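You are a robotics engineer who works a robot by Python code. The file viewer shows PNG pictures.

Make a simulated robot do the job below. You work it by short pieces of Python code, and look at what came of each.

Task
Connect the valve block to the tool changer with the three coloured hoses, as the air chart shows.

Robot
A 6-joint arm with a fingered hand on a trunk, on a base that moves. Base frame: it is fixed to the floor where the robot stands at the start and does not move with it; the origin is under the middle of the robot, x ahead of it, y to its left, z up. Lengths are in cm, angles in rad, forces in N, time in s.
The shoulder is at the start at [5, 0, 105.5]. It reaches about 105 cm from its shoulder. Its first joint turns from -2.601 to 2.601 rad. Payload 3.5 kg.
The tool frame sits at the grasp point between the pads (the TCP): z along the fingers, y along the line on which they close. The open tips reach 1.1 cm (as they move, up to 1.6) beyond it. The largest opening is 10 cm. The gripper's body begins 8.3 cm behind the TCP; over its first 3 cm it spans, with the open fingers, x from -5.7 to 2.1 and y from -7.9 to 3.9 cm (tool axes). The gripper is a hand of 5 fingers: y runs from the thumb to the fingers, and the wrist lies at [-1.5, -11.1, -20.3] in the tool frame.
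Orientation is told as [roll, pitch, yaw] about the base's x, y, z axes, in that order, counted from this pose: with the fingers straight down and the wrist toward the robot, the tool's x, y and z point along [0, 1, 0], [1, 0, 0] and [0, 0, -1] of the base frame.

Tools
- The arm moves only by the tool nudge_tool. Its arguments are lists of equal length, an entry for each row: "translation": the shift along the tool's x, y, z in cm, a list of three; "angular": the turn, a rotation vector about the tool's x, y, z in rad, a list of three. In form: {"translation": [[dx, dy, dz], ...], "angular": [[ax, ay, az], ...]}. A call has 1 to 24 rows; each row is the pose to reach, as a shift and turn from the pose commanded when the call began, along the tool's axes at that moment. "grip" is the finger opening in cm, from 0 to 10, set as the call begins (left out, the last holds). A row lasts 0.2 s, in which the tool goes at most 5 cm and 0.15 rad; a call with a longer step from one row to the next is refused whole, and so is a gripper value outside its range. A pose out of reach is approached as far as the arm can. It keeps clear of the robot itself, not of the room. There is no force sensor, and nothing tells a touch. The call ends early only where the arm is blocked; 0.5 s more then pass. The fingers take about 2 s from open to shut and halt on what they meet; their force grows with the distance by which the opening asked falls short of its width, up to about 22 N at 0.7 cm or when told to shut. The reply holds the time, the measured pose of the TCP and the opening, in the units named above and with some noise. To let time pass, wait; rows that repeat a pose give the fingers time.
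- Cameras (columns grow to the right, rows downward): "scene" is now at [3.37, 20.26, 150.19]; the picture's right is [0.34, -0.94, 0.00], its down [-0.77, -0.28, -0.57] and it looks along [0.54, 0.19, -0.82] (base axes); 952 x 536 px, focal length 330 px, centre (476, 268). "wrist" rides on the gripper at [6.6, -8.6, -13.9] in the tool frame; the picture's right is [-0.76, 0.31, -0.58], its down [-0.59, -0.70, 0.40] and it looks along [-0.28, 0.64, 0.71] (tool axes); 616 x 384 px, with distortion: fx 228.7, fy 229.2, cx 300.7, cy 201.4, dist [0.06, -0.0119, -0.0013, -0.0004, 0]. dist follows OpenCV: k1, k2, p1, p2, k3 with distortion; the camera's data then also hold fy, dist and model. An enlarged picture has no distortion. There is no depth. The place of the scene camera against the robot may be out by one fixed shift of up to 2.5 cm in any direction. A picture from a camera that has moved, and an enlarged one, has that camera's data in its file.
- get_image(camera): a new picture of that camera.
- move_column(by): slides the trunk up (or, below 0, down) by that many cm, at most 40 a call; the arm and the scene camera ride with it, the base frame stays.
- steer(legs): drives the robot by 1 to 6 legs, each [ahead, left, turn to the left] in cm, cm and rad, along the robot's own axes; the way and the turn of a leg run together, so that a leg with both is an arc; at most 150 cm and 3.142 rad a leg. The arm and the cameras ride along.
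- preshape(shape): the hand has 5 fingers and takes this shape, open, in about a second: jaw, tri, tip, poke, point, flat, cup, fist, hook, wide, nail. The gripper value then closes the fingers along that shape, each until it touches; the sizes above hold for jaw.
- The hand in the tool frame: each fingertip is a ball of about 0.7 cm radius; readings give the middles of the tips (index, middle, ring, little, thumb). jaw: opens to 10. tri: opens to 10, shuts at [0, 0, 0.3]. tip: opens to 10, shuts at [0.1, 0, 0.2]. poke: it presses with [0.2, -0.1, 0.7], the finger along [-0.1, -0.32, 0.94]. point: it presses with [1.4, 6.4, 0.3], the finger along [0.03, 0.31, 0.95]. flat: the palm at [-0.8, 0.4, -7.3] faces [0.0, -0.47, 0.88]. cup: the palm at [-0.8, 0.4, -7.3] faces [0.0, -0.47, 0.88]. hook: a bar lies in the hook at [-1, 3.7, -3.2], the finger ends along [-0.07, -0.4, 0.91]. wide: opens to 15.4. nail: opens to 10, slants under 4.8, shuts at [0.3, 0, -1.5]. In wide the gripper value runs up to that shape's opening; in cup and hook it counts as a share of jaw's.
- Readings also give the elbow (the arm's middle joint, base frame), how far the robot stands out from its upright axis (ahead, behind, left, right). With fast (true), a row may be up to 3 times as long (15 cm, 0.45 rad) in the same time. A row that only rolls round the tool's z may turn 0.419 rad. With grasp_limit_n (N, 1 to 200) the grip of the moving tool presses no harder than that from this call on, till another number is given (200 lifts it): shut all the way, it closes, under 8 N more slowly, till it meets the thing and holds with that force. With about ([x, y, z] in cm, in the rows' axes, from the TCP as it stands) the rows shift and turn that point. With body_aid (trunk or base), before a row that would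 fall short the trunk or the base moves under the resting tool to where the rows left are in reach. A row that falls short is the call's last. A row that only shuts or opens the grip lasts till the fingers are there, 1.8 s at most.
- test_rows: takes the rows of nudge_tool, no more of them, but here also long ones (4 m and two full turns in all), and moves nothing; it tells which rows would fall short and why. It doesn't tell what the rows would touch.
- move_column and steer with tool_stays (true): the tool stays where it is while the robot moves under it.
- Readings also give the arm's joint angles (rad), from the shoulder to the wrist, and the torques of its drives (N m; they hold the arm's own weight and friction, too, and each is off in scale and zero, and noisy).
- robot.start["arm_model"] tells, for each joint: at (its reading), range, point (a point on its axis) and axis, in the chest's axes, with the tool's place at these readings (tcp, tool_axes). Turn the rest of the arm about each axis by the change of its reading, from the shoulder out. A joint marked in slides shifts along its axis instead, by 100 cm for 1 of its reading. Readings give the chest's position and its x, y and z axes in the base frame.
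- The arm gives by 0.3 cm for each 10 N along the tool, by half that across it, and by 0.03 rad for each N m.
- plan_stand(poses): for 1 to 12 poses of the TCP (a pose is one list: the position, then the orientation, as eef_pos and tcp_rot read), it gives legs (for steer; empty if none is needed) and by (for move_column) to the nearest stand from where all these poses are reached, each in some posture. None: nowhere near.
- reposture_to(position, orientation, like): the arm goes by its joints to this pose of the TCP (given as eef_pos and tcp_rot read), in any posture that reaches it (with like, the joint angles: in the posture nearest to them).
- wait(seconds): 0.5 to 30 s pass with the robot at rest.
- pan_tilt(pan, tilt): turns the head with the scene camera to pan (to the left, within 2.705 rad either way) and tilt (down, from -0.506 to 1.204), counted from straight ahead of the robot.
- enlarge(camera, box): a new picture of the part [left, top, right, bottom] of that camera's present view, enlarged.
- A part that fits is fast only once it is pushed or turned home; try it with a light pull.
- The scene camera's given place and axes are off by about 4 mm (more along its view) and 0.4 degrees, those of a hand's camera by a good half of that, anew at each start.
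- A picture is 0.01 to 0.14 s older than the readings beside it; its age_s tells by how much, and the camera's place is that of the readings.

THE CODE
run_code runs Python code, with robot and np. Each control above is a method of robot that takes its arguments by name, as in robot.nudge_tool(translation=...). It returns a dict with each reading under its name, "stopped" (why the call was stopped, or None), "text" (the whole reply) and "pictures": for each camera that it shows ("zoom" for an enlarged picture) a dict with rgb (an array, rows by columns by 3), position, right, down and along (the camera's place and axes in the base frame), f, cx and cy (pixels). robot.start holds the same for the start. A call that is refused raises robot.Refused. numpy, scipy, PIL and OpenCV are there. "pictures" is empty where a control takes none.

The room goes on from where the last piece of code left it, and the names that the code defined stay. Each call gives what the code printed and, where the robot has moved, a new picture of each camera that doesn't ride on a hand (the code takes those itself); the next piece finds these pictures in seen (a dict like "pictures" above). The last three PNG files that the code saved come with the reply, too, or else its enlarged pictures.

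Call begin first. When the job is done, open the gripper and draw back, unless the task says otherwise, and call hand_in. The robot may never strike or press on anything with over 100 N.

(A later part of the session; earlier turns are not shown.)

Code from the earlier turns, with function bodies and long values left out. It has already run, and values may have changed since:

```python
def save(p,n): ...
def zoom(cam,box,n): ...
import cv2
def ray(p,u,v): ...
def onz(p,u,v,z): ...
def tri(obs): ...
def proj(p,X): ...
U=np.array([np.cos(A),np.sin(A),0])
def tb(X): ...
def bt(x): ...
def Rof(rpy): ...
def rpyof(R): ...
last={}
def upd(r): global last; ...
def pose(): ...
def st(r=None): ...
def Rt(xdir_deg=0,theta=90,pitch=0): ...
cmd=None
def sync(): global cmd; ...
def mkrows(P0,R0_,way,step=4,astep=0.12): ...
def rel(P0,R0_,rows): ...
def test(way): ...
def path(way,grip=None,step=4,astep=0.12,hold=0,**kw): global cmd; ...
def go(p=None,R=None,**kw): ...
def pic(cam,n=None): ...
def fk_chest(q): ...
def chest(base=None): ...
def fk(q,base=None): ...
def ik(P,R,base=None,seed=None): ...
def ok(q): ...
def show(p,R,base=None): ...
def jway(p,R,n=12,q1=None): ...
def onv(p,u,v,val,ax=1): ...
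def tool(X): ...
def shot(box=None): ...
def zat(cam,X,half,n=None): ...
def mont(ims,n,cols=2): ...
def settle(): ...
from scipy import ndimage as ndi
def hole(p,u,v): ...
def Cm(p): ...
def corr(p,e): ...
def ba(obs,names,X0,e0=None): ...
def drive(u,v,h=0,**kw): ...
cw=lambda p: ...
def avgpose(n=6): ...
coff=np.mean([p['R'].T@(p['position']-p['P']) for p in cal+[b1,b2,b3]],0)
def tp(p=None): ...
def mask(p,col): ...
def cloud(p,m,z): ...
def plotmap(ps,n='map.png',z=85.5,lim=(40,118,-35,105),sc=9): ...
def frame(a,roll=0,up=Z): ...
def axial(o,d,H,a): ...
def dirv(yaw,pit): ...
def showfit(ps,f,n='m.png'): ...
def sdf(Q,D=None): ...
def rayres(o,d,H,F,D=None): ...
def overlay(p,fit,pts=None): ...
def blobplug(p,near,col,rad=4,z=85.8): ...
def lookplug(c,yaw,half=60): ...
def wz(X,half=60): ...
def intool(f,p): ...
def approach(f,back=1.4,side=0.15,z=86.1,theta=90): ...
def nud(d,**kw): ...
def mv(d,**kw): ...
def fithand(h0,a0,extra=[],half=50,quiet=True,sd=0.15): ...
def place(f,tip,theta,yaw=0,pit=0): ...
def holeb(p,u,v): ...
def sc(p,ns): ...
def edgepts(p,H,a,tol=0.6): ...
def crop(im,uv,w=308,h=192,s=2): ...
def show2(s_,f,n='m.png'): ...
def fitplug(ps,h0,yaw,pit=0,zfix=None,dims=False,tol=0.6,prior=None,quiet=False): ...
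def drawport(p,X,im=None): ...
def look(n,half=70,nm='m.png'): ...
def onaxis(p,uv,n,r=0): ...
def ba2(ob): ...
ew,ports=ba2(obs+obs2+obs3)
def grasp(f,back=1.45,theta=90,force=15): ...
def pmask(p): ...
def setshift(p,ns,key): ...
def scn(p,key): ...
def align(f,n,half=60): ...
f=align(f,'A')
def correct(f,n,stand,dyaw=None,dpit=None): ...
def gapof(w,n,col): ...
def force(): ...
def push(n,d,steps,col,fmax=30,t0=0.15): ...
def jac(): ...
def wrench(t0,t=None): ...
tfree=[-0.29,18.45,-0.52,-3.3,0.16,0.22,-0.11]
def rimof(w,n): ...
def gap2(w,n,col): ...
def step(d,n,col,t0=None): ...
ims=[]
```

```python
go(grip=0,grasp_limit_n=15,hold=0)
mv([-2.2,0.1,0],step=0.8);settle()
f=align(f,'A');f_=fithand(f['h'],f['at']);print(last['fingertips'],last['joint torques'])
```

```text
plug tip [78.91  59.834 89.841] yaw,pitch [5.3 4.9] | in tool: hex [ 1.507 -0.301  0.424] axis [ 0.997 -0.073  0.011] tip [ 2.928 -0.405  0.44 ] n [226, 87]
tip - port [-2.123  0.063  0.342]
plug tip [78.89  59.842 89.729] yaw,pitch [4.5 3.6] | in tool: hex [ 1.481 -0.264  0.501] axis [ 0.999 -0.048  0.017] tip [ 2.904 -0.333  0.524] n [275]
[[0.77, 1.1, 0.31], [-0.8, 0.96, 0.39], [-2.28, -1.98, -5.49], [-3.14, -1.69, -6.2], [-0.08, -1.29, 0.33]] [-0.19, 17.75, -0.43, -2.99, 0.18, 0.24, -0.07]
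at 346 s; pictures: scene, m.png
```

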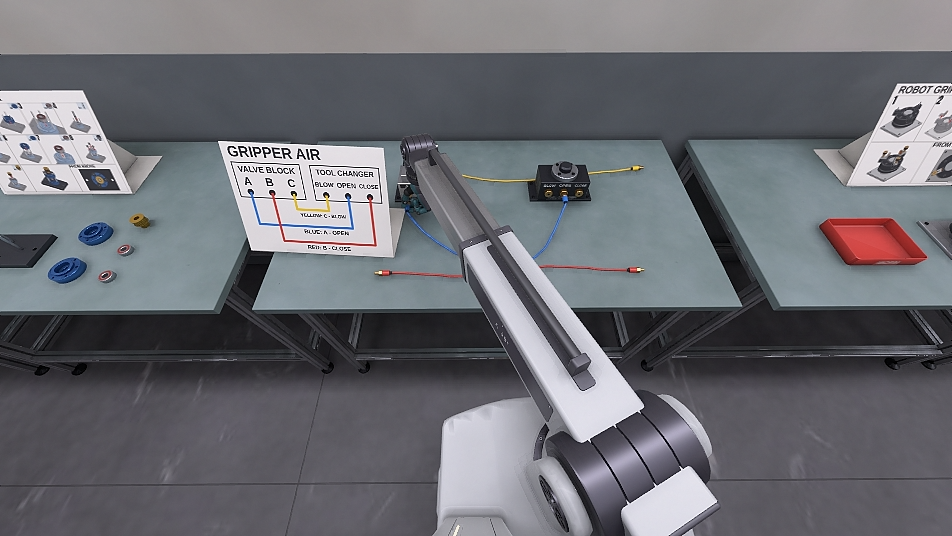

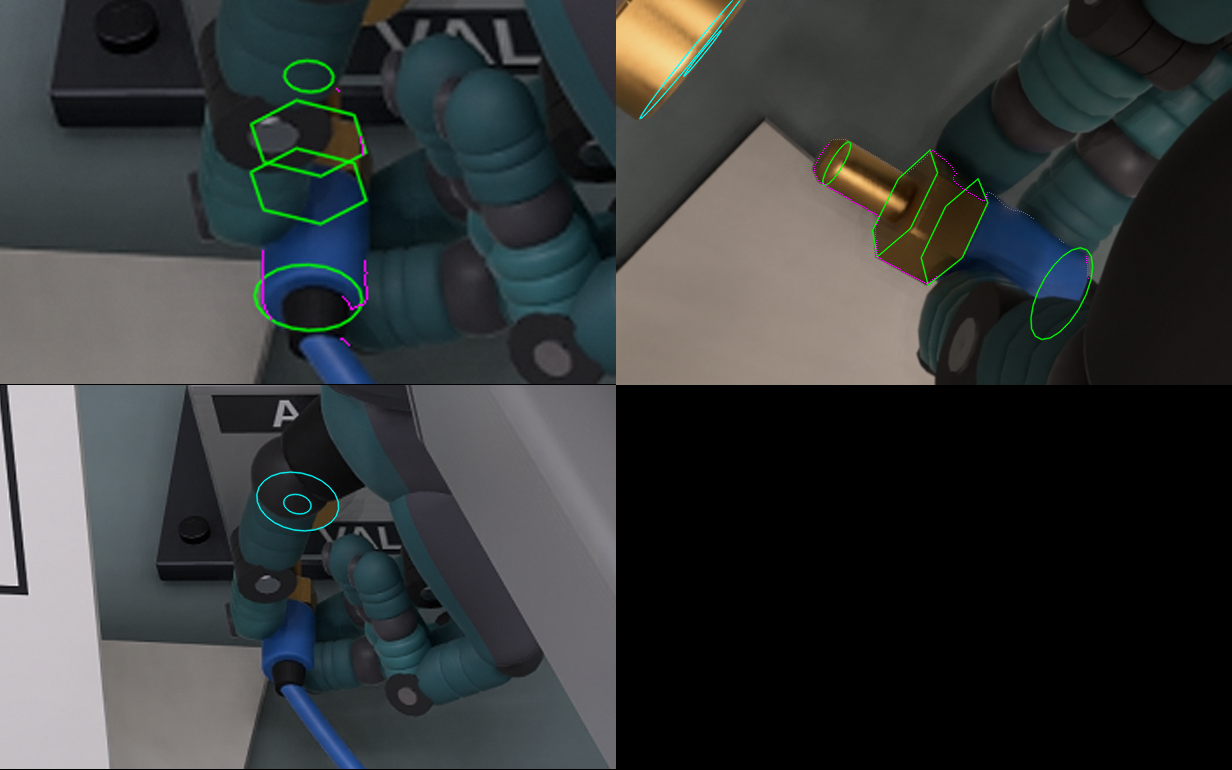

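```python
correct(f_,'A',2.0,dyaw=4.9,dpit=4.0)
f=align(f_,'A');f_=fithand(f['h'],f['at']);print(tb(f_['tip']-ports['A']))
```

```text
plug tip [79.035 59.763 89.345] yaw,pitch [-0.8  0.1] | in tool: hex [ 1.492 -0.223  0.525] axis [ 0.999 -0.051  0.006] tip [ 2.915 -0.296  0.533] n [226, 95]
tip - port [-1.998 -0.007 -0.155]
plug tip [79.042 59.757 89.324] yaw,pitch [-1.  -1.1] | in tool: hex [ 1.498 -0.23   0.517] axis [ 0.999 -0.033  0.019] tip [ 2.922 -0.277  0.544] n [277]
[-1.992 -0.013 -0.176]
at 347 s; pictures: scene, m.png
```

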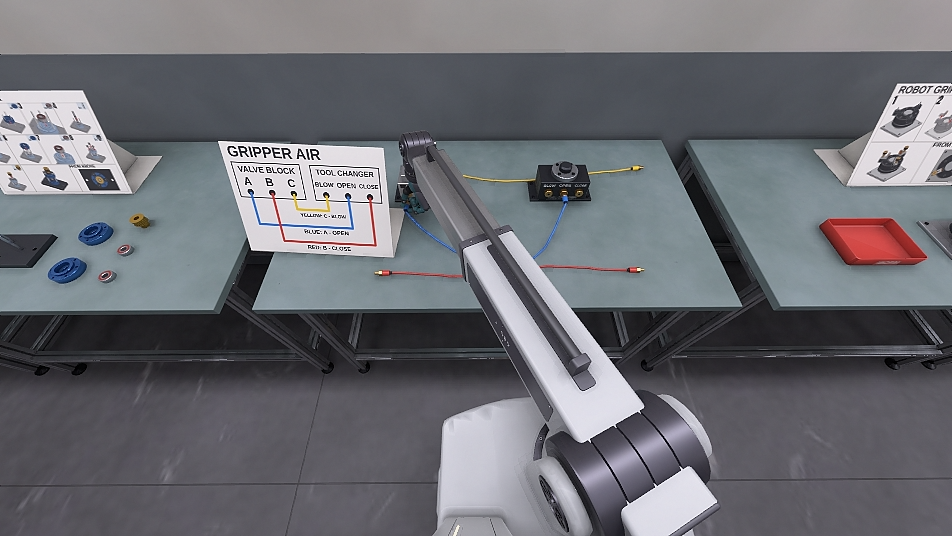

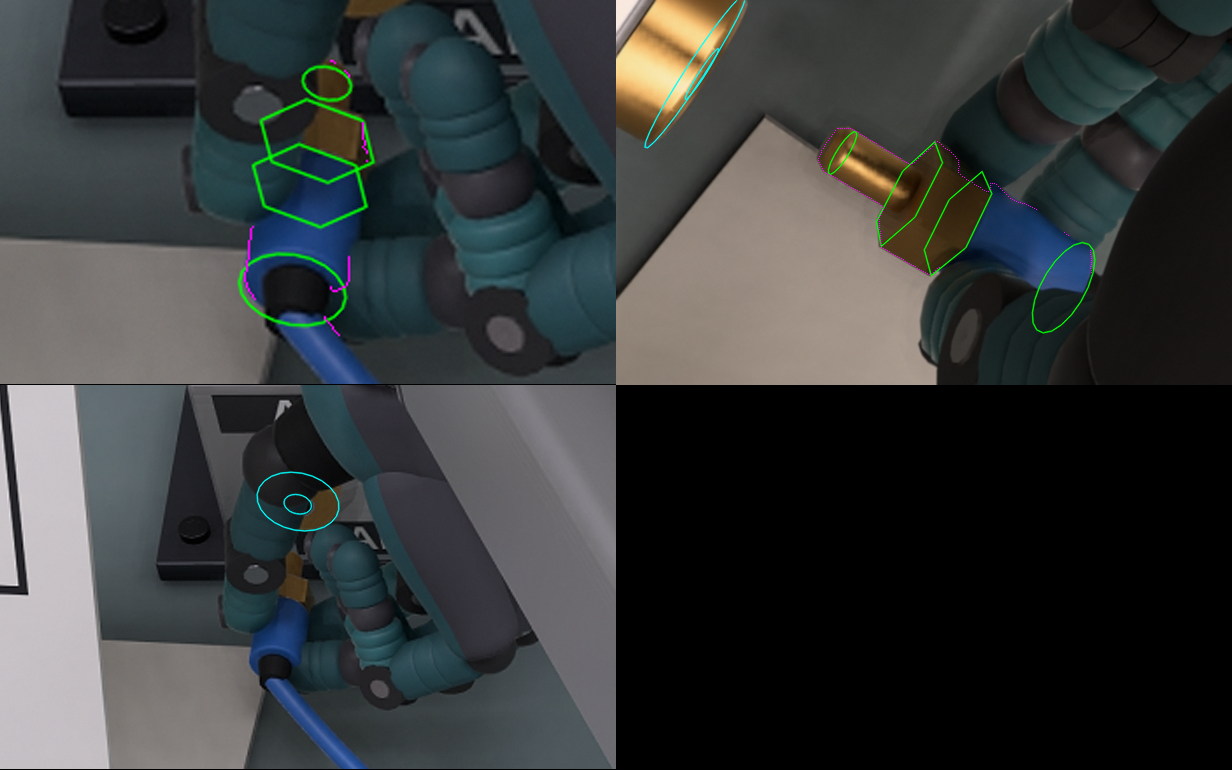

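```python
mv([1.9,0.0,0.11],step=0.7);settle();tfree=last['joint torques'];print(tfree)
ims=[]
for i in range(16):
    ims.append(step([0.25 if i<5 else 0.2,0,0],'A','blue'));F=wrench(tfree)[0]
    if F>10 and i<12: go(grip=0,grasp_limit_n=200)
    if F>27: break
mont(ims[-4:],'m.png')
```

```text
[-0.23, 18.53, -0.5, -3.02, 0.3, 0.09, -0.09]
[0.25, 0, 0] tcp [78.27 59.41 89.74] gap 1.32 W [ 0.44  0.06 -0.59 -0.01 -0.07  0.04] tips x [ 0.77 -0.79 -0.04]
[0.25, 0, 0] tcp [78.35 59.39 89.86] gap 1.13 W [ 2.28  0.07 -1.39 -0.02 -0.22  0.02] tips x [ 0.77 -0.79 -0.04]
[0.25, 0, 0] tcp [78.83 59.28 89.74] gap 0.92 W [ 4.69  0.76 -0.52 -0.01 -0.23  0.06] tips x [ 0.9  -0.79 -0.13]
[0.25, 0, 0] tcp [78.84 59.44 89.85] gap 0.66 W [ 5.92  1.35 -0.33 -0.02 -0.31  0.01] tips x [ 0.9  -0.79  0.  ]
[0.25, 0, 0] tcp [79.08 59.34 89.89] gap 0.68 W [ 9.52  2.06 -1.34 -0.01 -0.35  0.11] tips x [ 0.9  -0.93 -0.12]
[0.2, 0, 0] tcp [79.14 59.26 89.76] gap 0.62 W [11.78  2.64 -1.21 -0.02 -0.48  0.09] tips x [ 0.9  -0.93 -0.26]
[0.2, 0, 0] tcp [79.2  59.29 89.85] gap 0.60 W [15.68  3.57 -3.15 -0.02 -0.54  0.14] tips x [ 0.83 -0.89 -0.17]
code73:10: RuntimeWarning: Mean of empty slice
  def gap2(w,n,col): return np.nanmean(gapof(w,n,col))+np.nanmean(rimof(w,n))
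[0.2, 0, 0] tcp [79.38 59.28 89.9 ] gap nan W [17.7   4.14 -3.46 -0.03 -0.69  0.1 ] tips x [ 0.83 -0.89 -0.24]
[0.2, 0, 0] tcp [79.65 59.31 89.72] gap nan W [17.31  3.32 -3.25 -0.03 -0.66  0.09] tips x [ 0.83 -0.89 -0.12]
[0.2, 0, 0] tcp [79.69 59.32 89.74] gap nan W [20.25  4.29 -2.76 -0.02 -0.68  0.18] tips x [ 0.83 -0.89 -0.12]
[0.2, 0, 0] tcp [79.78 59.4  89.78] gap nan W [22.89  4.61 -4.22 -0.04 -0.86  0.34] tips x [ 0.76 -0.63 -0.36]
!! off 1.07 0.015 None
t: 362.4
eef_pos: [56.3, 82.16, 89.91]
tcp_rot: [-0.045, 0.766, -1.334]
finger_gap: 0.7
shape: tri
fingertips: [[0.76, 1.12, 0.31], [-0.63, 0.95, 0.32], [-2.28, -1.98, -5.49], [-3.14, -1.69, -6.2], [-0.36, -1.28, 0.32]]
joint angles: [-0.415, 1.468, 0.0, 0.302, 0.124, -1.445, 2.032]
joint torques: [5.99, 22.68, -0.57, 18.3, -1.96, 7.73, 0.08]
elbow: [50.13, 69.19, 113.14]
joints allow a turn about the tool's z of: [0.175, -3.316]
trunk travel left (down, up): [-69.8, 1.2]
robot x, y, heading: [-4.72, 21.97, 0.324]
stands out: [85.9, 33.7, 39.7, 31.0]
chest position: [-4.95, 22.0, 120.19]
chest axes: [[0.9475, 0.3197, 0.0029], [-0.3197, 0.9475, -0.0014], [-0.0031, 0.0004, 1.0]]
head pan, tilt: [0.0, 0.998]
[0.2, 0, 0] tcp [79.83 59.4  89.77] gap nan W [30.2   5.24 -7.36 -0.01 -0.92  0.52] tips x [ 0.76 -0.63 -0.36]
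at 363 s; pictures: scene, m.png
```

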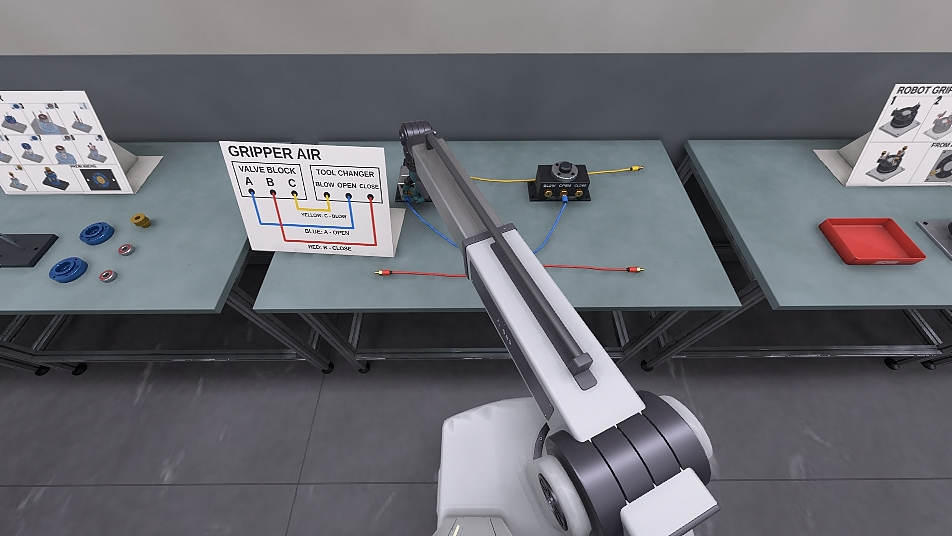

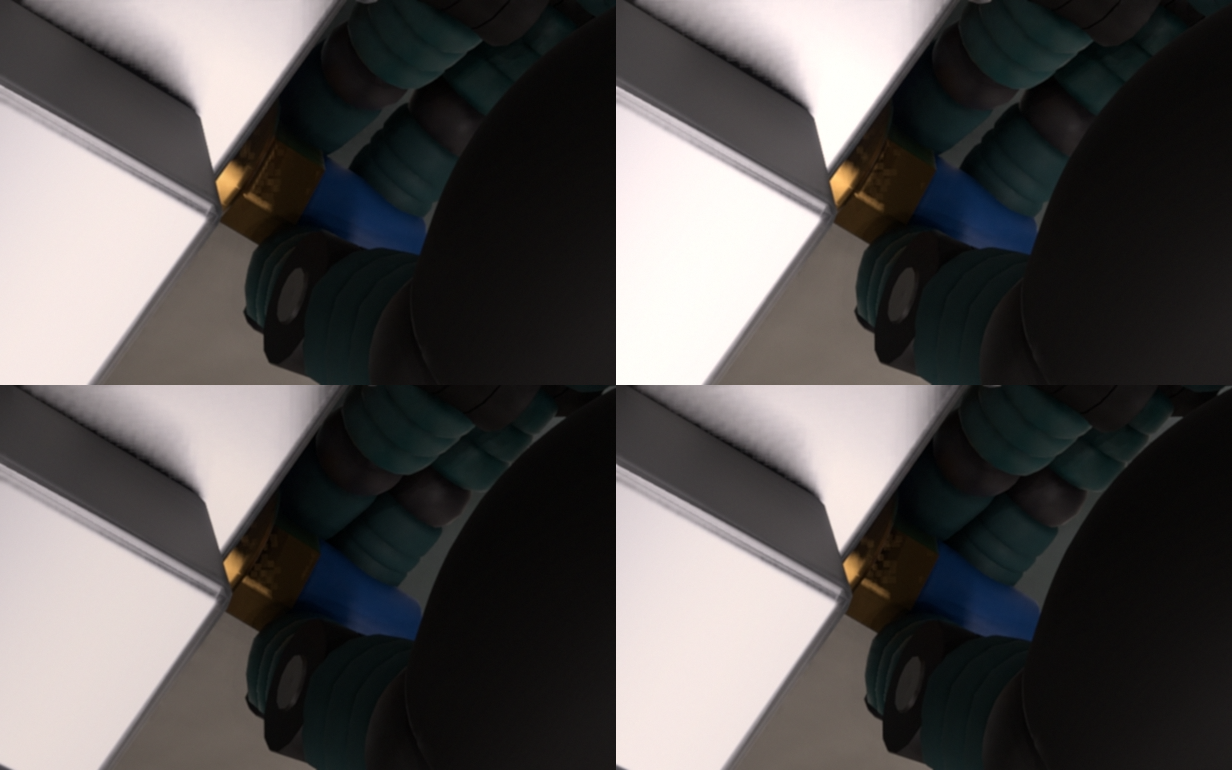

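```python
for w in ims: print(gapof(w,'A','blue').round(2),end=' ')
print()
def step(d,n,col,t0=None):
    global cmd
    a=rel(*cmd,[(cmd[0]+bt(d),cmd[1])]);r=upd(robot.nudge_tool(**a));cmd=(cmd[0]+bt(d),cmd[1])
    if r['stopped']: print('STOP',r['text'])
    settle();w=wz(ports[n]-U*1.0,60);w['gap']=np.nanmean(gapof(w,n,col));w['W']=wrench(t0 or tfree)
    print(d,'tcp',tb(w['TP']).round(2),'gap %.2f'%w['gap'],'W',w['W'].round(1),'tips x',np.array(last['fingertips'])[[0,1,4],0]);return w
ims=[]
for i in range(10):
    ims.append(step([-0.3 if i<3 else -0.15,0,0],'A','blue'))
    if ims[-1]['W'][0]<-11 or ims[-1]['gap']>0.5: break
mont(ims[-2:],'m.png')
```

```text
[1.19 1.17 1.18] [1.18 1.16 1.16] [0.75 0.71 0.71] [0.71 0.69 0.7 ] [0.65 0.63 0.64] [0.61 0.57 0.58] [0.64 0.61 0.61] [0.51 0.48 0.48] [0.09 0.06 0.06] [0.06 0.03 0.03] [0.04 0.01 0.02] [0.03 0.01 0.01] 
[-0.3, 0, 0] tcp [79.81 59.41 89.79] gap 0.01 W [22.8  4.3 -3.3  0.  -0.6  0.4] tips x [ 0.76 -0.63 -0.32]
[-0.3, 0, 0] tcp [79.67 59.38 89.89] gap 0.14 W [11.3  1.1 -3.2 -0.  -0.4  0.2] tips x [ 0.76 -0.63 -0.28]
[-0.3, 0, 0] tcp [79.75 59.31 89.99] gap 0.03 W [ 4.2 -1.4 -0.3 -0.  -0.2  0.1] tips x [ 0.76 -0.63 -0.28]
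[-0.15, 0, 0] tcp [79.77 59.33 89.85] gap -0.05 W [-0.5 -2.1 -2.  -0.  -0.1  0.1] tips x [ 0.76 -0.45 -0.28]
[-0.15, 0, 0] tcp [79.75 59.32 89.84] gap -0.05 W [-4.2 -3.7 -0.2 -0.   0.1  0.1] tips x [ 0.76 -0.45 -0.28]
[-0.15, 0, 0] tcp [79.55 59.19 89.81] gap 0.12 W [-10.4  -5.3   0.9  -0.    0.2   0. ] tips x [ 0.76 -0.45 -0.28]
[-0.15, 0, 0] tcp [79.48 59.26 89.76] gap 0.15 W [-13.8  -5.9   1.1  -0.    0.3  -0.1] tips x [ 0.82 -0.45 -0.28]
at 370 s; pictures: scene, m.png
```

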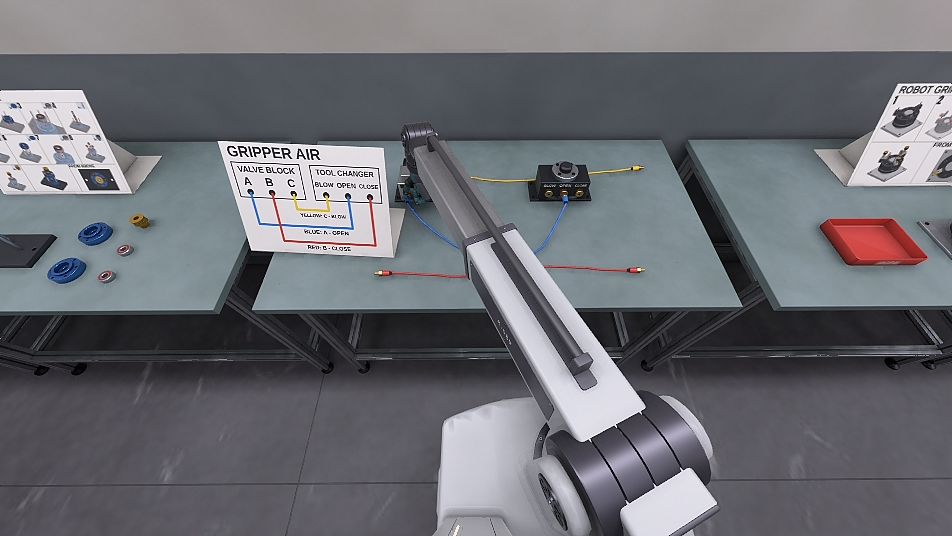

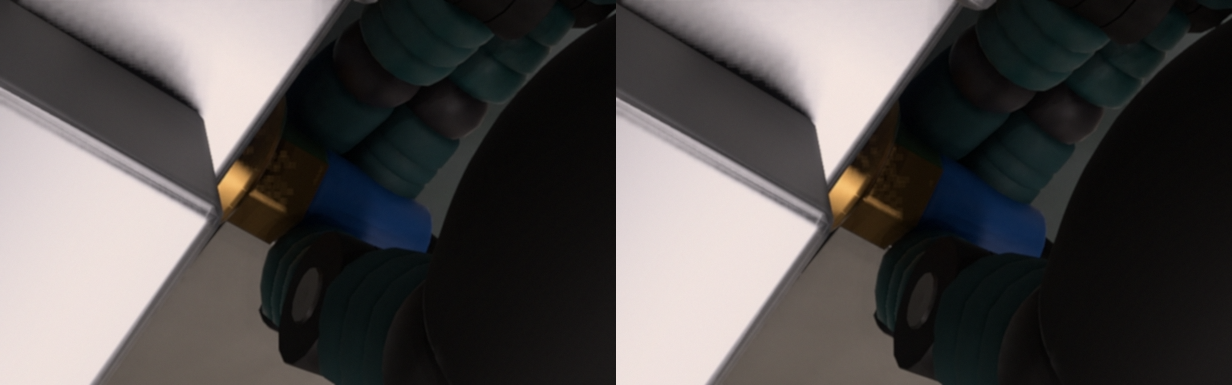

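```python
step([0.42,0.05,0],'A','blue');sync()
go(grip=3.0,hold=4)
nud([-1.0,0,-3.5],step=1.2)
go([74.5,55,94],Rt(0,45),step=1.5);settle()
w=wz(ports['A']-U*1.0,55);s=zat('scene',ports['A']-U*1.5,40)
print(tb(w['position']),gapof(w,'A','blue'))
mont([w,s['rgb'][60:444,168:784]],'m.png')
```

```text
[0.42, 0.05, 0] tcp [79.58 59.38 89.8 ] gap 0.13 W [-1.8  0.1 -0.5 -0.  -0.   0.1] tips x [ 0.69 -0.45 -0.28]
[ 80.784  51.394 109.927] [0.2 0.2 0.2]
at 376 s; pictures: scene, m.png
```

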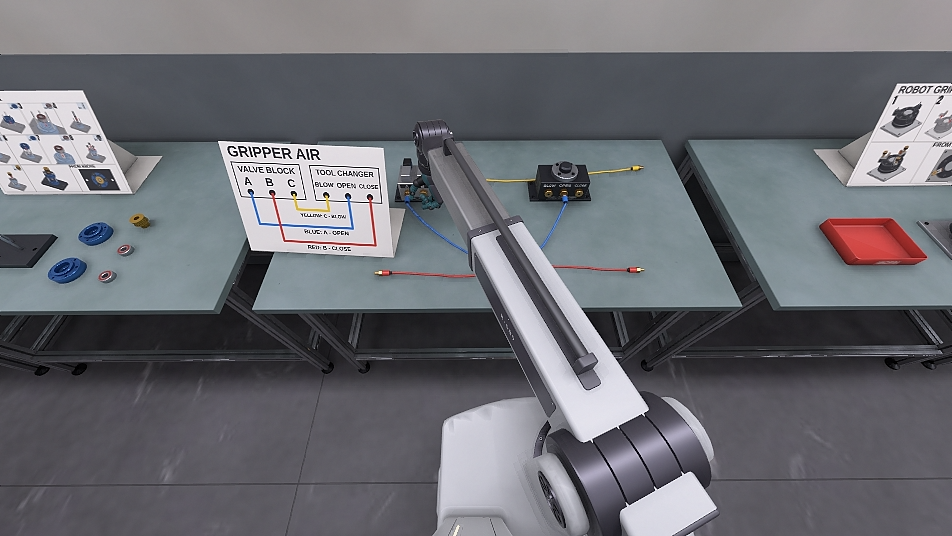

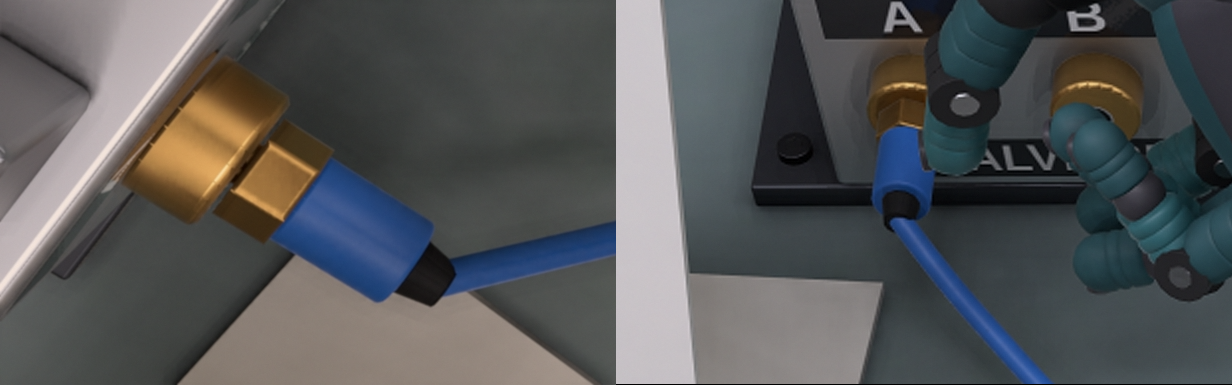

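```python
def regrip(n,col,gap,theta,back=1.8):
    R=Rt(-0.2,theta);H=ports[n]-U*gap;P=H-R@np.array([back,-0.12,0.35])
    path([(P-R[:,2]*4-U*0.5,R)],step=3,grip=3.2);settle()
    err=tp()[0]-cmd[0];print('err',tb(err))
    path([(P-err,R)],step=1);settle()
    w=wz(ports[n]-U*1.0,60);print('hex in tool',w['TR'].T@(H-w['TP']),gapof(w,n,col));return w
path([(bt([70,45,99]),Rt(0,50)),(bt([72,12,99]),Rt(0,50))],step=3.5)
w=regrip('open','blue',0.47,50);tfree=last['joint torques']
go(grip=0,grasp_limit_n=20,hold=3);settle();w2=step([0,0,0],'open','blue');mont([w,w2],'m.png')
```

```text
err [ 0.047  0.009 -0.062]
hex in tool [ 1.814 -0.158  0.14 ] [0.45 0.47 0.43]
[0, 0, 0] tcp [78.8  10.76 89.62] gap 0.48 W [-1.7 -2.  -0.4 -0.   0.1 -0. ] tips x [ 0.81 -1.07 -0.04]
at 387 s; pictures: scene, m.png
```

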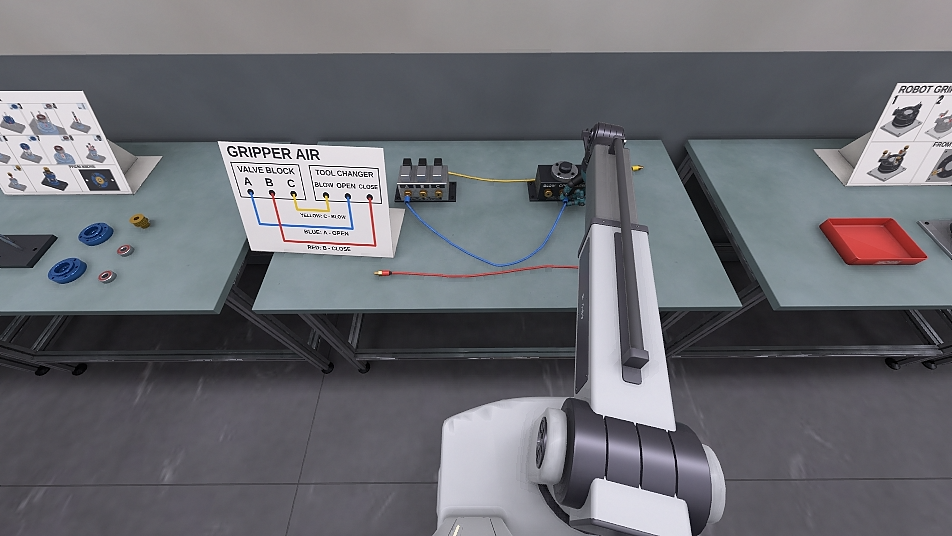

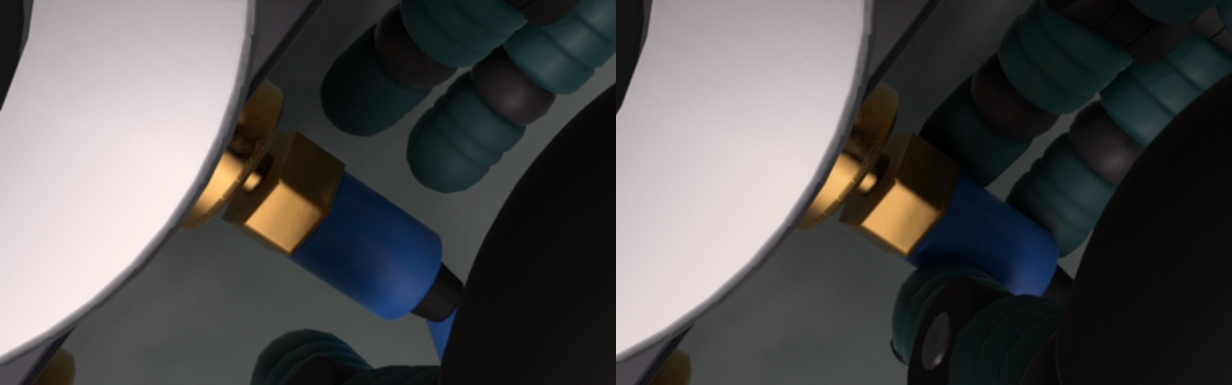

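```python
go(grip=0,grasp_limit_n=200)
ims=[]
for i in range(12):
    F=ims[-1]['W'] if ims else np.zeros(3)
    ims.append(step([0.25 if i<3 else 0.17,float(np.clip(-F[1]*0.008,-.04,.04)),0],'open','blue'))
    if ims[-1]['W'][0]>27: break
mont(ims[-2:],'m.png')
```

```text
[0.25, -0.0, 0] tcp [78.97 10.7  89.59] gap 0.36 W [ 2.9 -2.1 -0.6  0.  -0.1  0. ] tips x [ 0.81 -1.05 -0.15]
[0.25, 0.01654642195110081, 0] tcp [78.96 10.64 89.62] gap 0.46 W [10.  -2.2 -1.6 -0.  -0.2  0.1] tips x [ 0.77 -1.05 -0.15]
[0.25, 0.017678579332067255, 0] tcp [79.27 10.62 89.64] gap 0.39 W [11.6 -2.7 -0.7 -0.  -0.2  0.2] tips x [ 0.68 -1.   -0.35]
[0.17, 0.021489790356799626, 0] tcp [79.23 10.67 89.62] gap 0.42 W [15.3 -1.6 -1.1  0.  -0.5  0.2] tips x [ 0.68 -1.   -0.35]
[0.17, 0.012700162295483526, 0] tcp [79.26 10.67 89.62] gap 0.42 W [20.  -1.7 -2.2  0.  -0.6  0.2] tips x [ 0.68 -1.   -0.35]
[0.17, 0.013921511710048325, 0] tcp [79.51 10.63 89.58] gap 0.12 W [18.  -1.8 -3.2 -0.  -0.5  0.3] tips x [ 0.68 -1.   -0.43]
[0.17, 0.01401904062526714, 0] tcp [79.55 10.63 89.57] gap 0.12 W [23.5 -1.8 -5.1  0.  -0.7  0.5] tips x [ 0.68 -1.03 -0.43]
[0.17, 0.014667648697818975, 0] tcp [79.56 10.75 89.58] gap 0.14 W [27.5 -2.5 -5.7  0.  -0.8  0.6] tips x [ 0.68 -1.03 -0.43]
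at 395 s; pictures: scene, m.png
```

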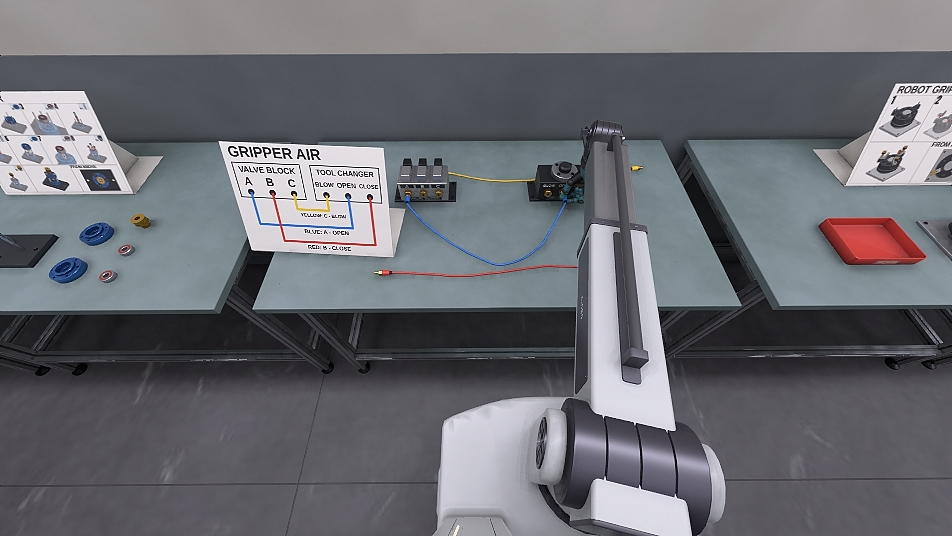

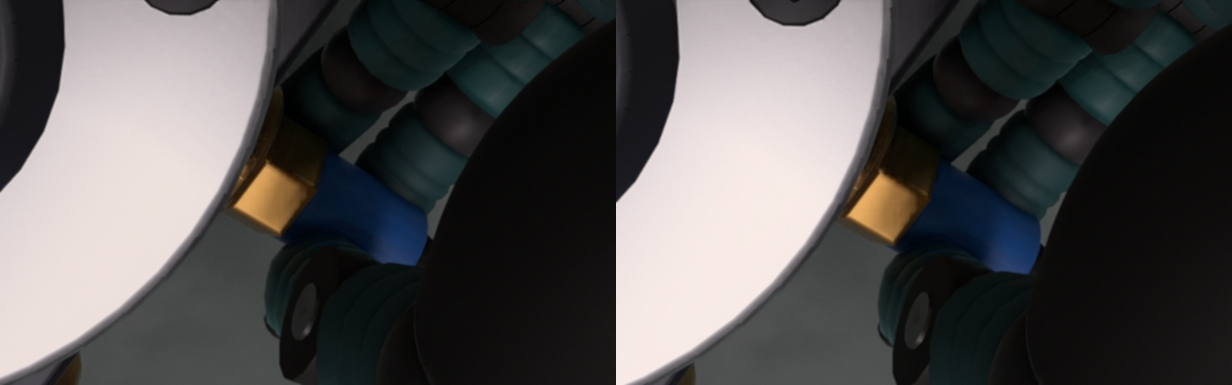

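```python
def pulltest(n,col,fp=-11):
    ims=[];F=wrench(tfree)[0]
    for i in range(12):
        ims.append(step([-0.3 if F>3 else -0.15,0,0],n,col));F=ims[-1]['W'][0]
        if F<fp or ims[-1]['gap']>0.4: break
    good=not ims[-1]['gap']>0.4
    if good: step([round(-F/33,2),0,0],n,col)
    return good,ims
def release(n,col,theta,up=None):
    sync();go(grip=3.0,hold=4)
    nud([-1.0,0,-3.5],step=1.2)
    R=Rt(0,theta);P=ports[n]-R[:,2]*6.5;P=P+U*((ports[n]-P-R@coff)@U+0.1)
    path([(P,R)],step=1.5);settle()
    w=wz(ports[n]-U*1.0,55);s=zat('scene',ports[n]-U*1.5,40)
    print(tb(w['position']),'gap',gapof(w,n,col),rimof(w,n))
    mont([w,s['rgb'][60:444,168:784]],'m.png');return w
good,ims=pulltest('open','blue');print(good)
if good: wO=release('open','blue',50)
```

```text
[-0.3, 0, 0] tcp [79.55 10.73 89.64] gap 0.14 W [18.8 -1.3 -4.5  0.  -0.5  0.4] tips x [ 0.68 -1.03 -0.43]
[-0.3, 0, 0] tcp [79.53 10.8  89.63] gap 0.07 W [ 7.6 -0.4 -2.4 -0.  -0.2  0.1] tips x [ 0.78 -1.03 -0.32]
[-0.3, 0, 0] tcp [79.41 10.78 89.72] gap 0.17 W [ 0.3 -0.2 -2.   0.  -0.   0. ] tips x [ 0.78 -1.06 -0.32]
[-0.15, 0, 0] tcp [79.38 10.8  89.74] gap 0.17 W [-3.4  0.1 -0.3  0.   0.1 -0. ] tips x [ 0.78 -0.94 -0.32]
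[-0.15, 0, 0] tcp [79.4  10.7  89.57] gap 0.09 W [-7.1  0.4 -1.2 -0.   0.3 -0. ] tips x [ 0.78 -0.94 -0.19]
[-0.15, 0, 0] tcp [79.37 10.71 89.55] gap 0.09 W [-10.7   0.5  -1.3  -0.    0.3  -0.1] tips x [ 0.78 -0.85 -0.19]
[-0.15, 0, 0] tcp [79.4  10.7  89.58] gap 0.08 W [-11.7   0.5  -1.3  -0.    0.4  -0.1] tips x [ 0.78 -0.85 -0.19]
[np.float64(0.35), 0, 0] tcp [79.33 10.83 89.47] gap 0.17 W [-4.5  0.4 -2.5 -0.   0.2 -0. ] tips x [ 0.78 -1.01 -0.29]
True
[ 80.732   4.159 110.649] gap [0.22 0.23 0.21] [-0.04  0.  ]
at 408 s; pictures: scene, m.png
```

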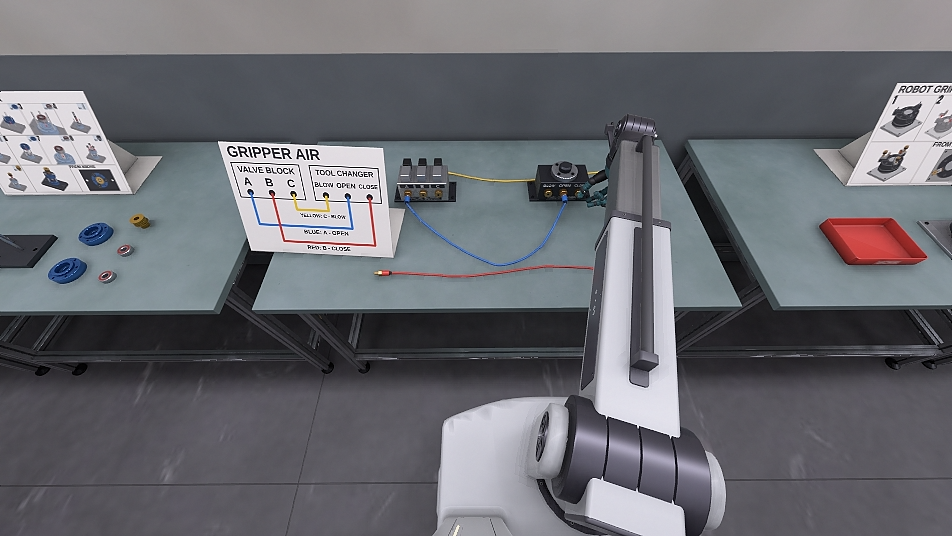

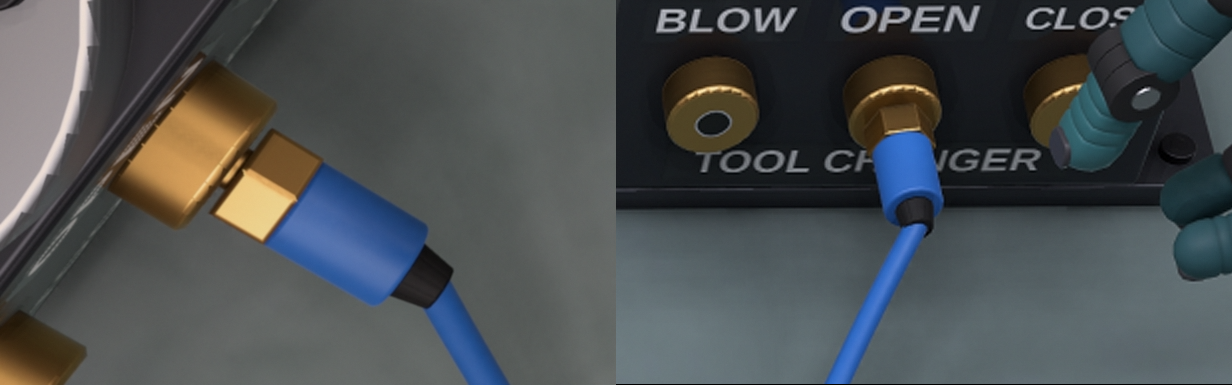

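```python
w=regrip('open','blue',0.16,50,back=1.85);tfree=last['joint torques']
go(grip=0,grasp_limit_n=200,hold=3)
ims=[]
for i in range(10):
    ims.append(step([0.3 if i<3 else 0.15,0,0.03],'open','blue'))
    if ims[-1]['W'][0]>34: break
for d in ([0,0.1,0],[0,0,0.12],[0,-0.2,0],[0,0,-0.24],[0,0.1,0.0]): ims.append(step(d,'open','blue'))
for i in range(6):
    F=ims[-1]['W'][0]
    if F<3: break
    ims.append(step([-min(0.4,F/35),0,-0.02],'open','blue'))
wO2=release('open','blue',50);mont([wO,wO2],'m.png')
```

```text
err [-0.32  -0.154  0.02 ]
hex in tool [ 1.883 -0.221  0.095] [0.09 0.11 0.06]
[0.3, 0, 0.03] tcp [79.08 10.6  89.47] gap 0.11 W [ 5.9 -1.3 -0.3 -0.  -0.1  0. ] tips x [ 0.77 -0.89 -0.09]
[0.3, 0, 0.03] tcp [79.1  10.54 89.56] gap 0.21 W [13.8 -0.8  0.3  0.  -0.4  0.2] tips x [ 0.77 -0.92 -0.19]
[0.3, 0, 0.03] tcp [79.42 10.46 89.62] gap 0.12 W [17.6 -0.8  1.1  0.  -0.5  0.2] tips x [ 0.77 -0.88 -0.27]
[0.15, 0, 0.03] tcp [79.71 10.56 89.61] gap -0.07 W [19.2 -1.3 -0.4  0.  -0.6  0.3] tips x [ 0.77 -0.88 -0.4 ]
[0.15, 0, 0.03] tcp [79.61 10.42 89.56] gap 0.11 W [21.5 -1.1 -0.8  0.  -0.6  0.3] tips x [ 0.77 -0.88 -0.5 ]
[0.15, 0, 0.03] tcp [79.68 10.32 89.58] gap 0.11 W [26.4 -1.1  0.2  0.  -0.7  0.4] tips x [ 0.77 -0.88 -0.5 ]
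[0.15, 0, 0.03] tcp [79.77 10.44 89.59] gap 0.09 W [29.  -1.1 -1.4  0.  -0.9  0.5] tips x [ 0.77 -0.88 -0.56]
[0.15, 0, 0.03] tcp [79.81 10.44 89.61] gap 0.10 W [31.9 -1.8  0.1  0.1 -1.   0.6] tips x [ 0.68 -0.88 -0.56]
[0.15, 0, 0.03] tcp [79.98 10.46 89.67] gap 0.00 W [35.3 -1.9 -0.6  0.1 -1.1  0.6] tips x [ 0.68 -0.88 -0.75]
[0, 0.1, 0] tcp [80.02 10.47 89.68] gap -0.01 W [35.6 -0.6 -0.1  0.1 -1.1  0.6] tips x [ 0.68 -0.88 -0.71]
[0, 0, 0.12] tcp [80.02 10.46 89.74] gap 0.04 W [35.8 -0.   2.1  0.1 -1.1  0.6] tips x [ 0.68 -0.88 -0.71]
[0, -0.2, 0] tcp [80.02 10.45 89.73] gap 0.03 W [34.1 -1.1  0.1  0.1 -1.   0.5] tips x [ 0.68 -0.88 -0.71]
[0, 0, -0.24] tcp [79.99 10.47 89.64] gap 0.04 W [37.2 -2.4 -5.   0.1 -1.2  0.6] tips x [ 0.68 -0.88 -0.74]
[0, 0.1, 0.0] tcp [79.99 10.48 89.64] gap 0.05 W [33.8 -0.7 -4.7  0.1 -1.1  0.6] tips x [ 0.68 -0.88 -0.74]
[-0.4, 0, -0.02] tcp [79.94 10.54 89.59] gap -0.01 W [20.3 -0.6 -2.5  0.1 -0.7  0.3] tips x [ 0.77 -0.88 -0.62]
[-0.4, 0, -0.02] tcp [79.9  10.41 89.68] gap -0.01 W [ 8.2  1.4  0.7  0.  -0.3  0.2] tips x [ 0.77 -0.75 -0.48]
[np.float64(-0.23547836610252923), 0, -0.02] tcp [79.8  10.46 89.58] gap 0.01 W [ 1.7  1.9  0.9  0.  -0.1  0.1] tips x [ 0.77 -0.75 -0.48]
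[ 80.98    4.359 110.649] gap [0.04 0.04 0.04] [0.03  nan]
at 436 s; pictures: scene, m.png
```

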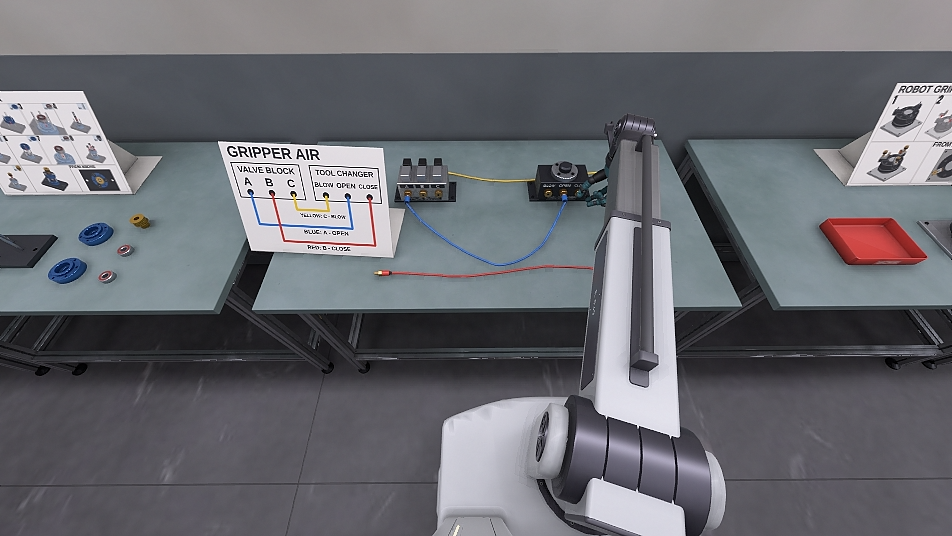

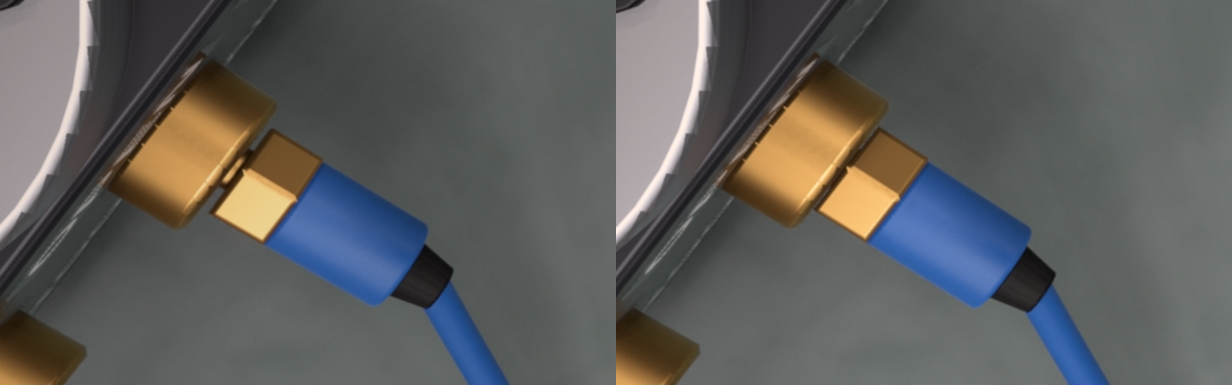

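```python
def home(n,col,fmax=35):
    ims=[];F=np.zeros(3);W=wrench(tfree);F=W
    for i in range(16):
        ims.append(step([0.3 if F[0]<14 else 0.17,round(float(np.clip(-F[1]*0.012,-.05,.05)),2),round(float(np.clip(-F[2]*0.012,-.05,.05)),2)],n,col));F=ims[-1]['W']
        if F[0]>fmax: break
    for d in ([0,0.08,0],[0,0,0.1],[0,-0.16,0],[0,0,-0.2],[0,0.08,0.1]): ims.append(step(d,n,col))
    return ims
def ease(n,col):
    for i in range(7):
        F=wrench(tfree)
        if F[0]<3: break
        step([-round(float(min(0.4,F[0]/35)),2),round(float(np.clip(-F[1]*0.012,-.05,.05)),2),round(float(np.clip(-F[2]*0.012,-.05,.05)),2)],n,col)
path([(bt([72,12,99]),Rt(0,50)),(bt([72,48,99]),Rt(0,45))],step=3.5)
w=regrip('A','blue',0.1,45,back=1.85);tfree=last['joint torques']
go(grip=0,grasp_limit_n=200,hold=3);settle()
ims=home('A','blue');ease('A','blue')
wA=release('A','blue',45)
```

```text
err [-0.119  0.05   0.114]
hex in tool [1.766 0.031 0.31 ] [0.06 0.04 0.04]
[0.3, -0.01, 0.01] tcp [79.16 59.55 89.72] gap 0.07 W [ 9.6  2.   0.5 -0.  -0.3  0.1] tips x [ 0.81 -0.49 -0.03]
[0.3, -0.02, -0.01] tcp [79.3  59.5  89.67] gap 0.04 W [14.9  4.   0.7 -0.  -0.5  0.1] tips x [ 0.81 -0.49 -0.12]
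[0.17, -0.05, -0.01] tcp [79.49 59.7  89.74] gap -0.05 W [16.5  3.2 -0.7  0.  -0.5  0.3] tips x [ 0.68 -0.85 -0.2 ]
[0.17, -0.04, 0.01] tcp [79.51 59.68 89.72] gap -0.05 W [18.9  2.6 -2.6 -0.  -0.6  0.2] tips x [ 0.68 -0.84 -0.2 ]
[0.17, -0.03, 0.03] tcp [79.61 59.42 89.77] gap 0.02 W [20.5  1.6 -3.6 -0.  -0.6  0.5] tips x [ 0.68 -1.51 -0.32]
[0.17, -0.02, 0.04] tcp [79.64 59.42 89.78] gap 0.02 W [25.9  3.8 -4.6 -0.  -0.8  0.6] tips x [ 0.68 -1.51 -0.45]
[0.17, -0.05, 0.05] tcp [79.69 59.44 89.89] gap 0.03 W [29.4  3.4 -3.2 -0.  -1.   0.6] tips x [ 0.64 -1.51 -0.45]
[0.17, -0.04, 0.04] tcp [79.67 59.46 89.76] gap 0.02 W [33.6  4.2 -4.1 -0.  -1.1  0.7] tips x [ 0.64 -1.51 -0.45]
[0.17, -0.05, 0.05] tcp [79.78 59.53 89.89] gap -0.02 W [41.2  6.2 -5.1 -0.  -1.4  0.8] tips x [ 0.64 -1.51 -0.47]
[0, 0.08, 0] tcp [79.79 59.52 89.89] gap -0.02 W [41.9  5.9 -5.1 -0.  -1.3  0.8] tips x [ 0.64 -1.51 -0.47]
[0, 0, 0.1] tcp [79.8  59.54 89.93] gap -0.01 W [42.4  8.  -3.2 -0.  -1.3  0.8] tips x [ 0.64 -1.51 -0.47]
[0, -0.16, 0] tcp [79.79 59.39 89.96] gap 0.02 W [41.5  4.8 -3.3 -0.  -1.3  0.9] tips x [ 0.64 -1.51 -0.47]
[0, 0, -0.2] tcp [79.92 59.38 89.99] gap -0.09 W [37.8  3.1 -6.4 -0.  -1.2  0.7] tips x [ 0.64 -1.51 -0.47]
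[0, 0.08, 0.1] tcp [79.92 59.39 90.  ] gap -0.09 W [38.3  4.7 -4.5 -0.  -1.2  0.8] tips x [ 0.64 -1.51 -0.47]
[-0.4, -0.05, 0.05] tcp [79.86 59.38 90.  ] gap -0.08 W [28.3  1.4 -3.2 -0.  -0.9  0.6] tips x [ 0.64 -1.51 -0.45]
[-0.4, -0.02, 0.04] tcp [79.61 59.37 89.91] gap 0.05 W [15.3 -1.8  2.  -0.  -0.5  0.3] tips x [ 0.75 -1.51 -0.36]
[-0.4, 0.02, -0.02] tcp [79.54 59.3  89.93] gap 0.04 W [ 5.8 -1.7  2.9 -0.  -0.2  0. ] tips x [ 0.75 -1.51 -0.34]
[-0.16, 0.02, -0.04] tcp [79.36 59.48 89.88] gap 0.15 W [ 0.4 -2.3  2.4 -0.  -0.1 -0. ] tips x [ 0.75 -1.45 -0.24]
[ 80.856  51.02  110.185] gap [-0.03 -0.03 -0.03] [0.09 0.09]
at 468 s; pictures: scene, m.png
```

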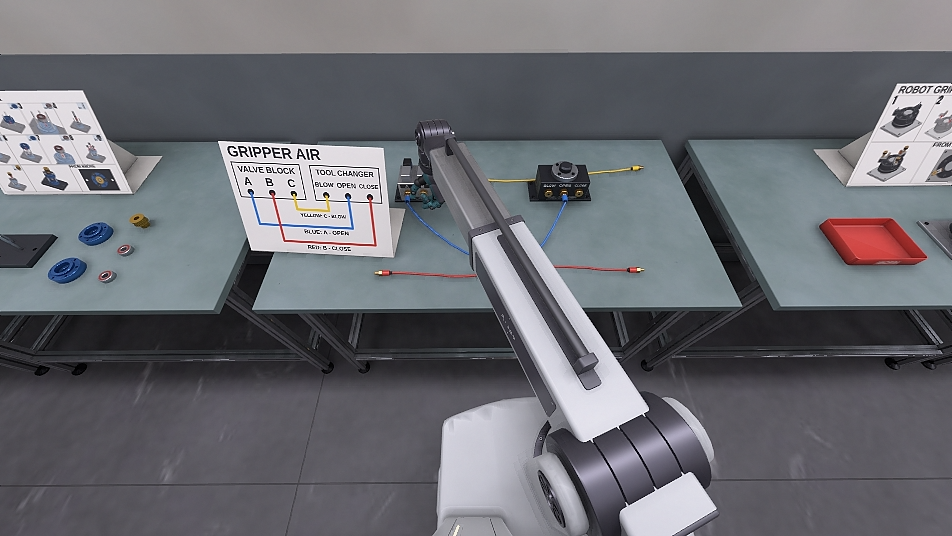

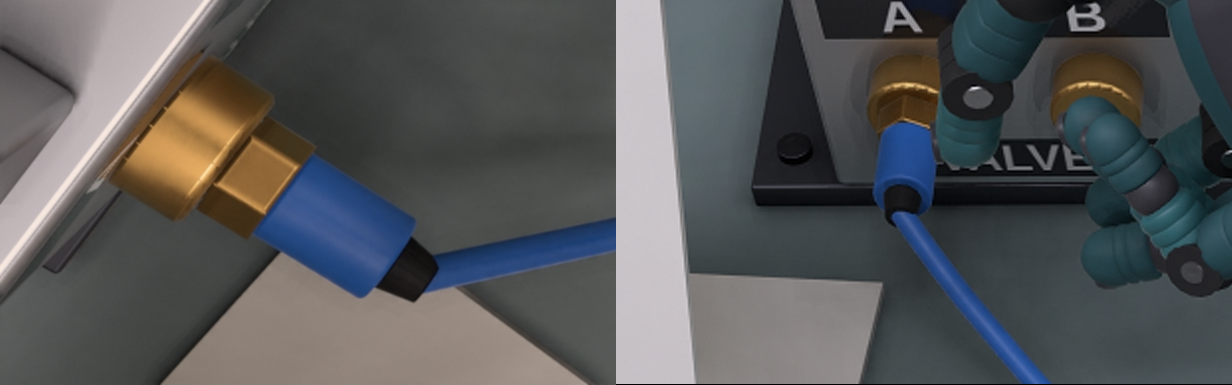

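```python
s3=scn(pic('scene'),'V');print(tb(onz(s3,375,273,85.8)),tb(onz(s3,392,273,85.8)),tb(onz(s3,644,270,85.8)),tb(onz(s3,627,269,85.8)),'chart',tb(onz(s3,391,257,85)),tb(onz(s3,247,251,85)))
w=[(bt([68,47,99]),Rt(10,55)),(bt([58,48,100]),Rt(50,80)),(bt([54.5,59,96]),Rt(90,90)),(bt([54.5,62,92]),Rt(90,90))]
for P,R in w: print(tb(P),[ (q.round(2),ok(q)) for q in ik(P,R) if q[5]<0])
test(w)
```

```text
[54.692 66.754 85.8  ] [54.675 62.023 85.8  ] [55.414 -8.466 85.8  ] [55.763 -3.78  85.8  ] chart [60.648 63.279 85.   ] [ 62.938 105.819  85.   ]
[68. 47. 99.] [(array([-0.36,  1.6 ,  0.  ,  0.15, -0.04, -1.6 ,  1.75]), True)]
[ 58.  48. 100.] [(array([-0.6 ,  1.6 ,  0.  ,  0.05, -0.46, -1.47,  1.31]), True)]
[54.5 59.  96. ] [(array([-0.79,  1.49,  0.  ,  0.02, -0.51, -1.06,  0.94]), True)]
[54.5 62.  92. ] [(array([-0.83,  1.42,  0.  ,  0.05, -0.55, -1.02,  1.02]), True)]
every row is in reach
fingertips at the last pose, as now bent (base frame): [[33.3, 77.7, 91.8], [33.9, 76.0, 91.8], [30.8, 73.3, 96.3], [31.1, 72.5, 97.1], [29.3, 75.4, 91.9]]
at 468 s; pictures: scene
```

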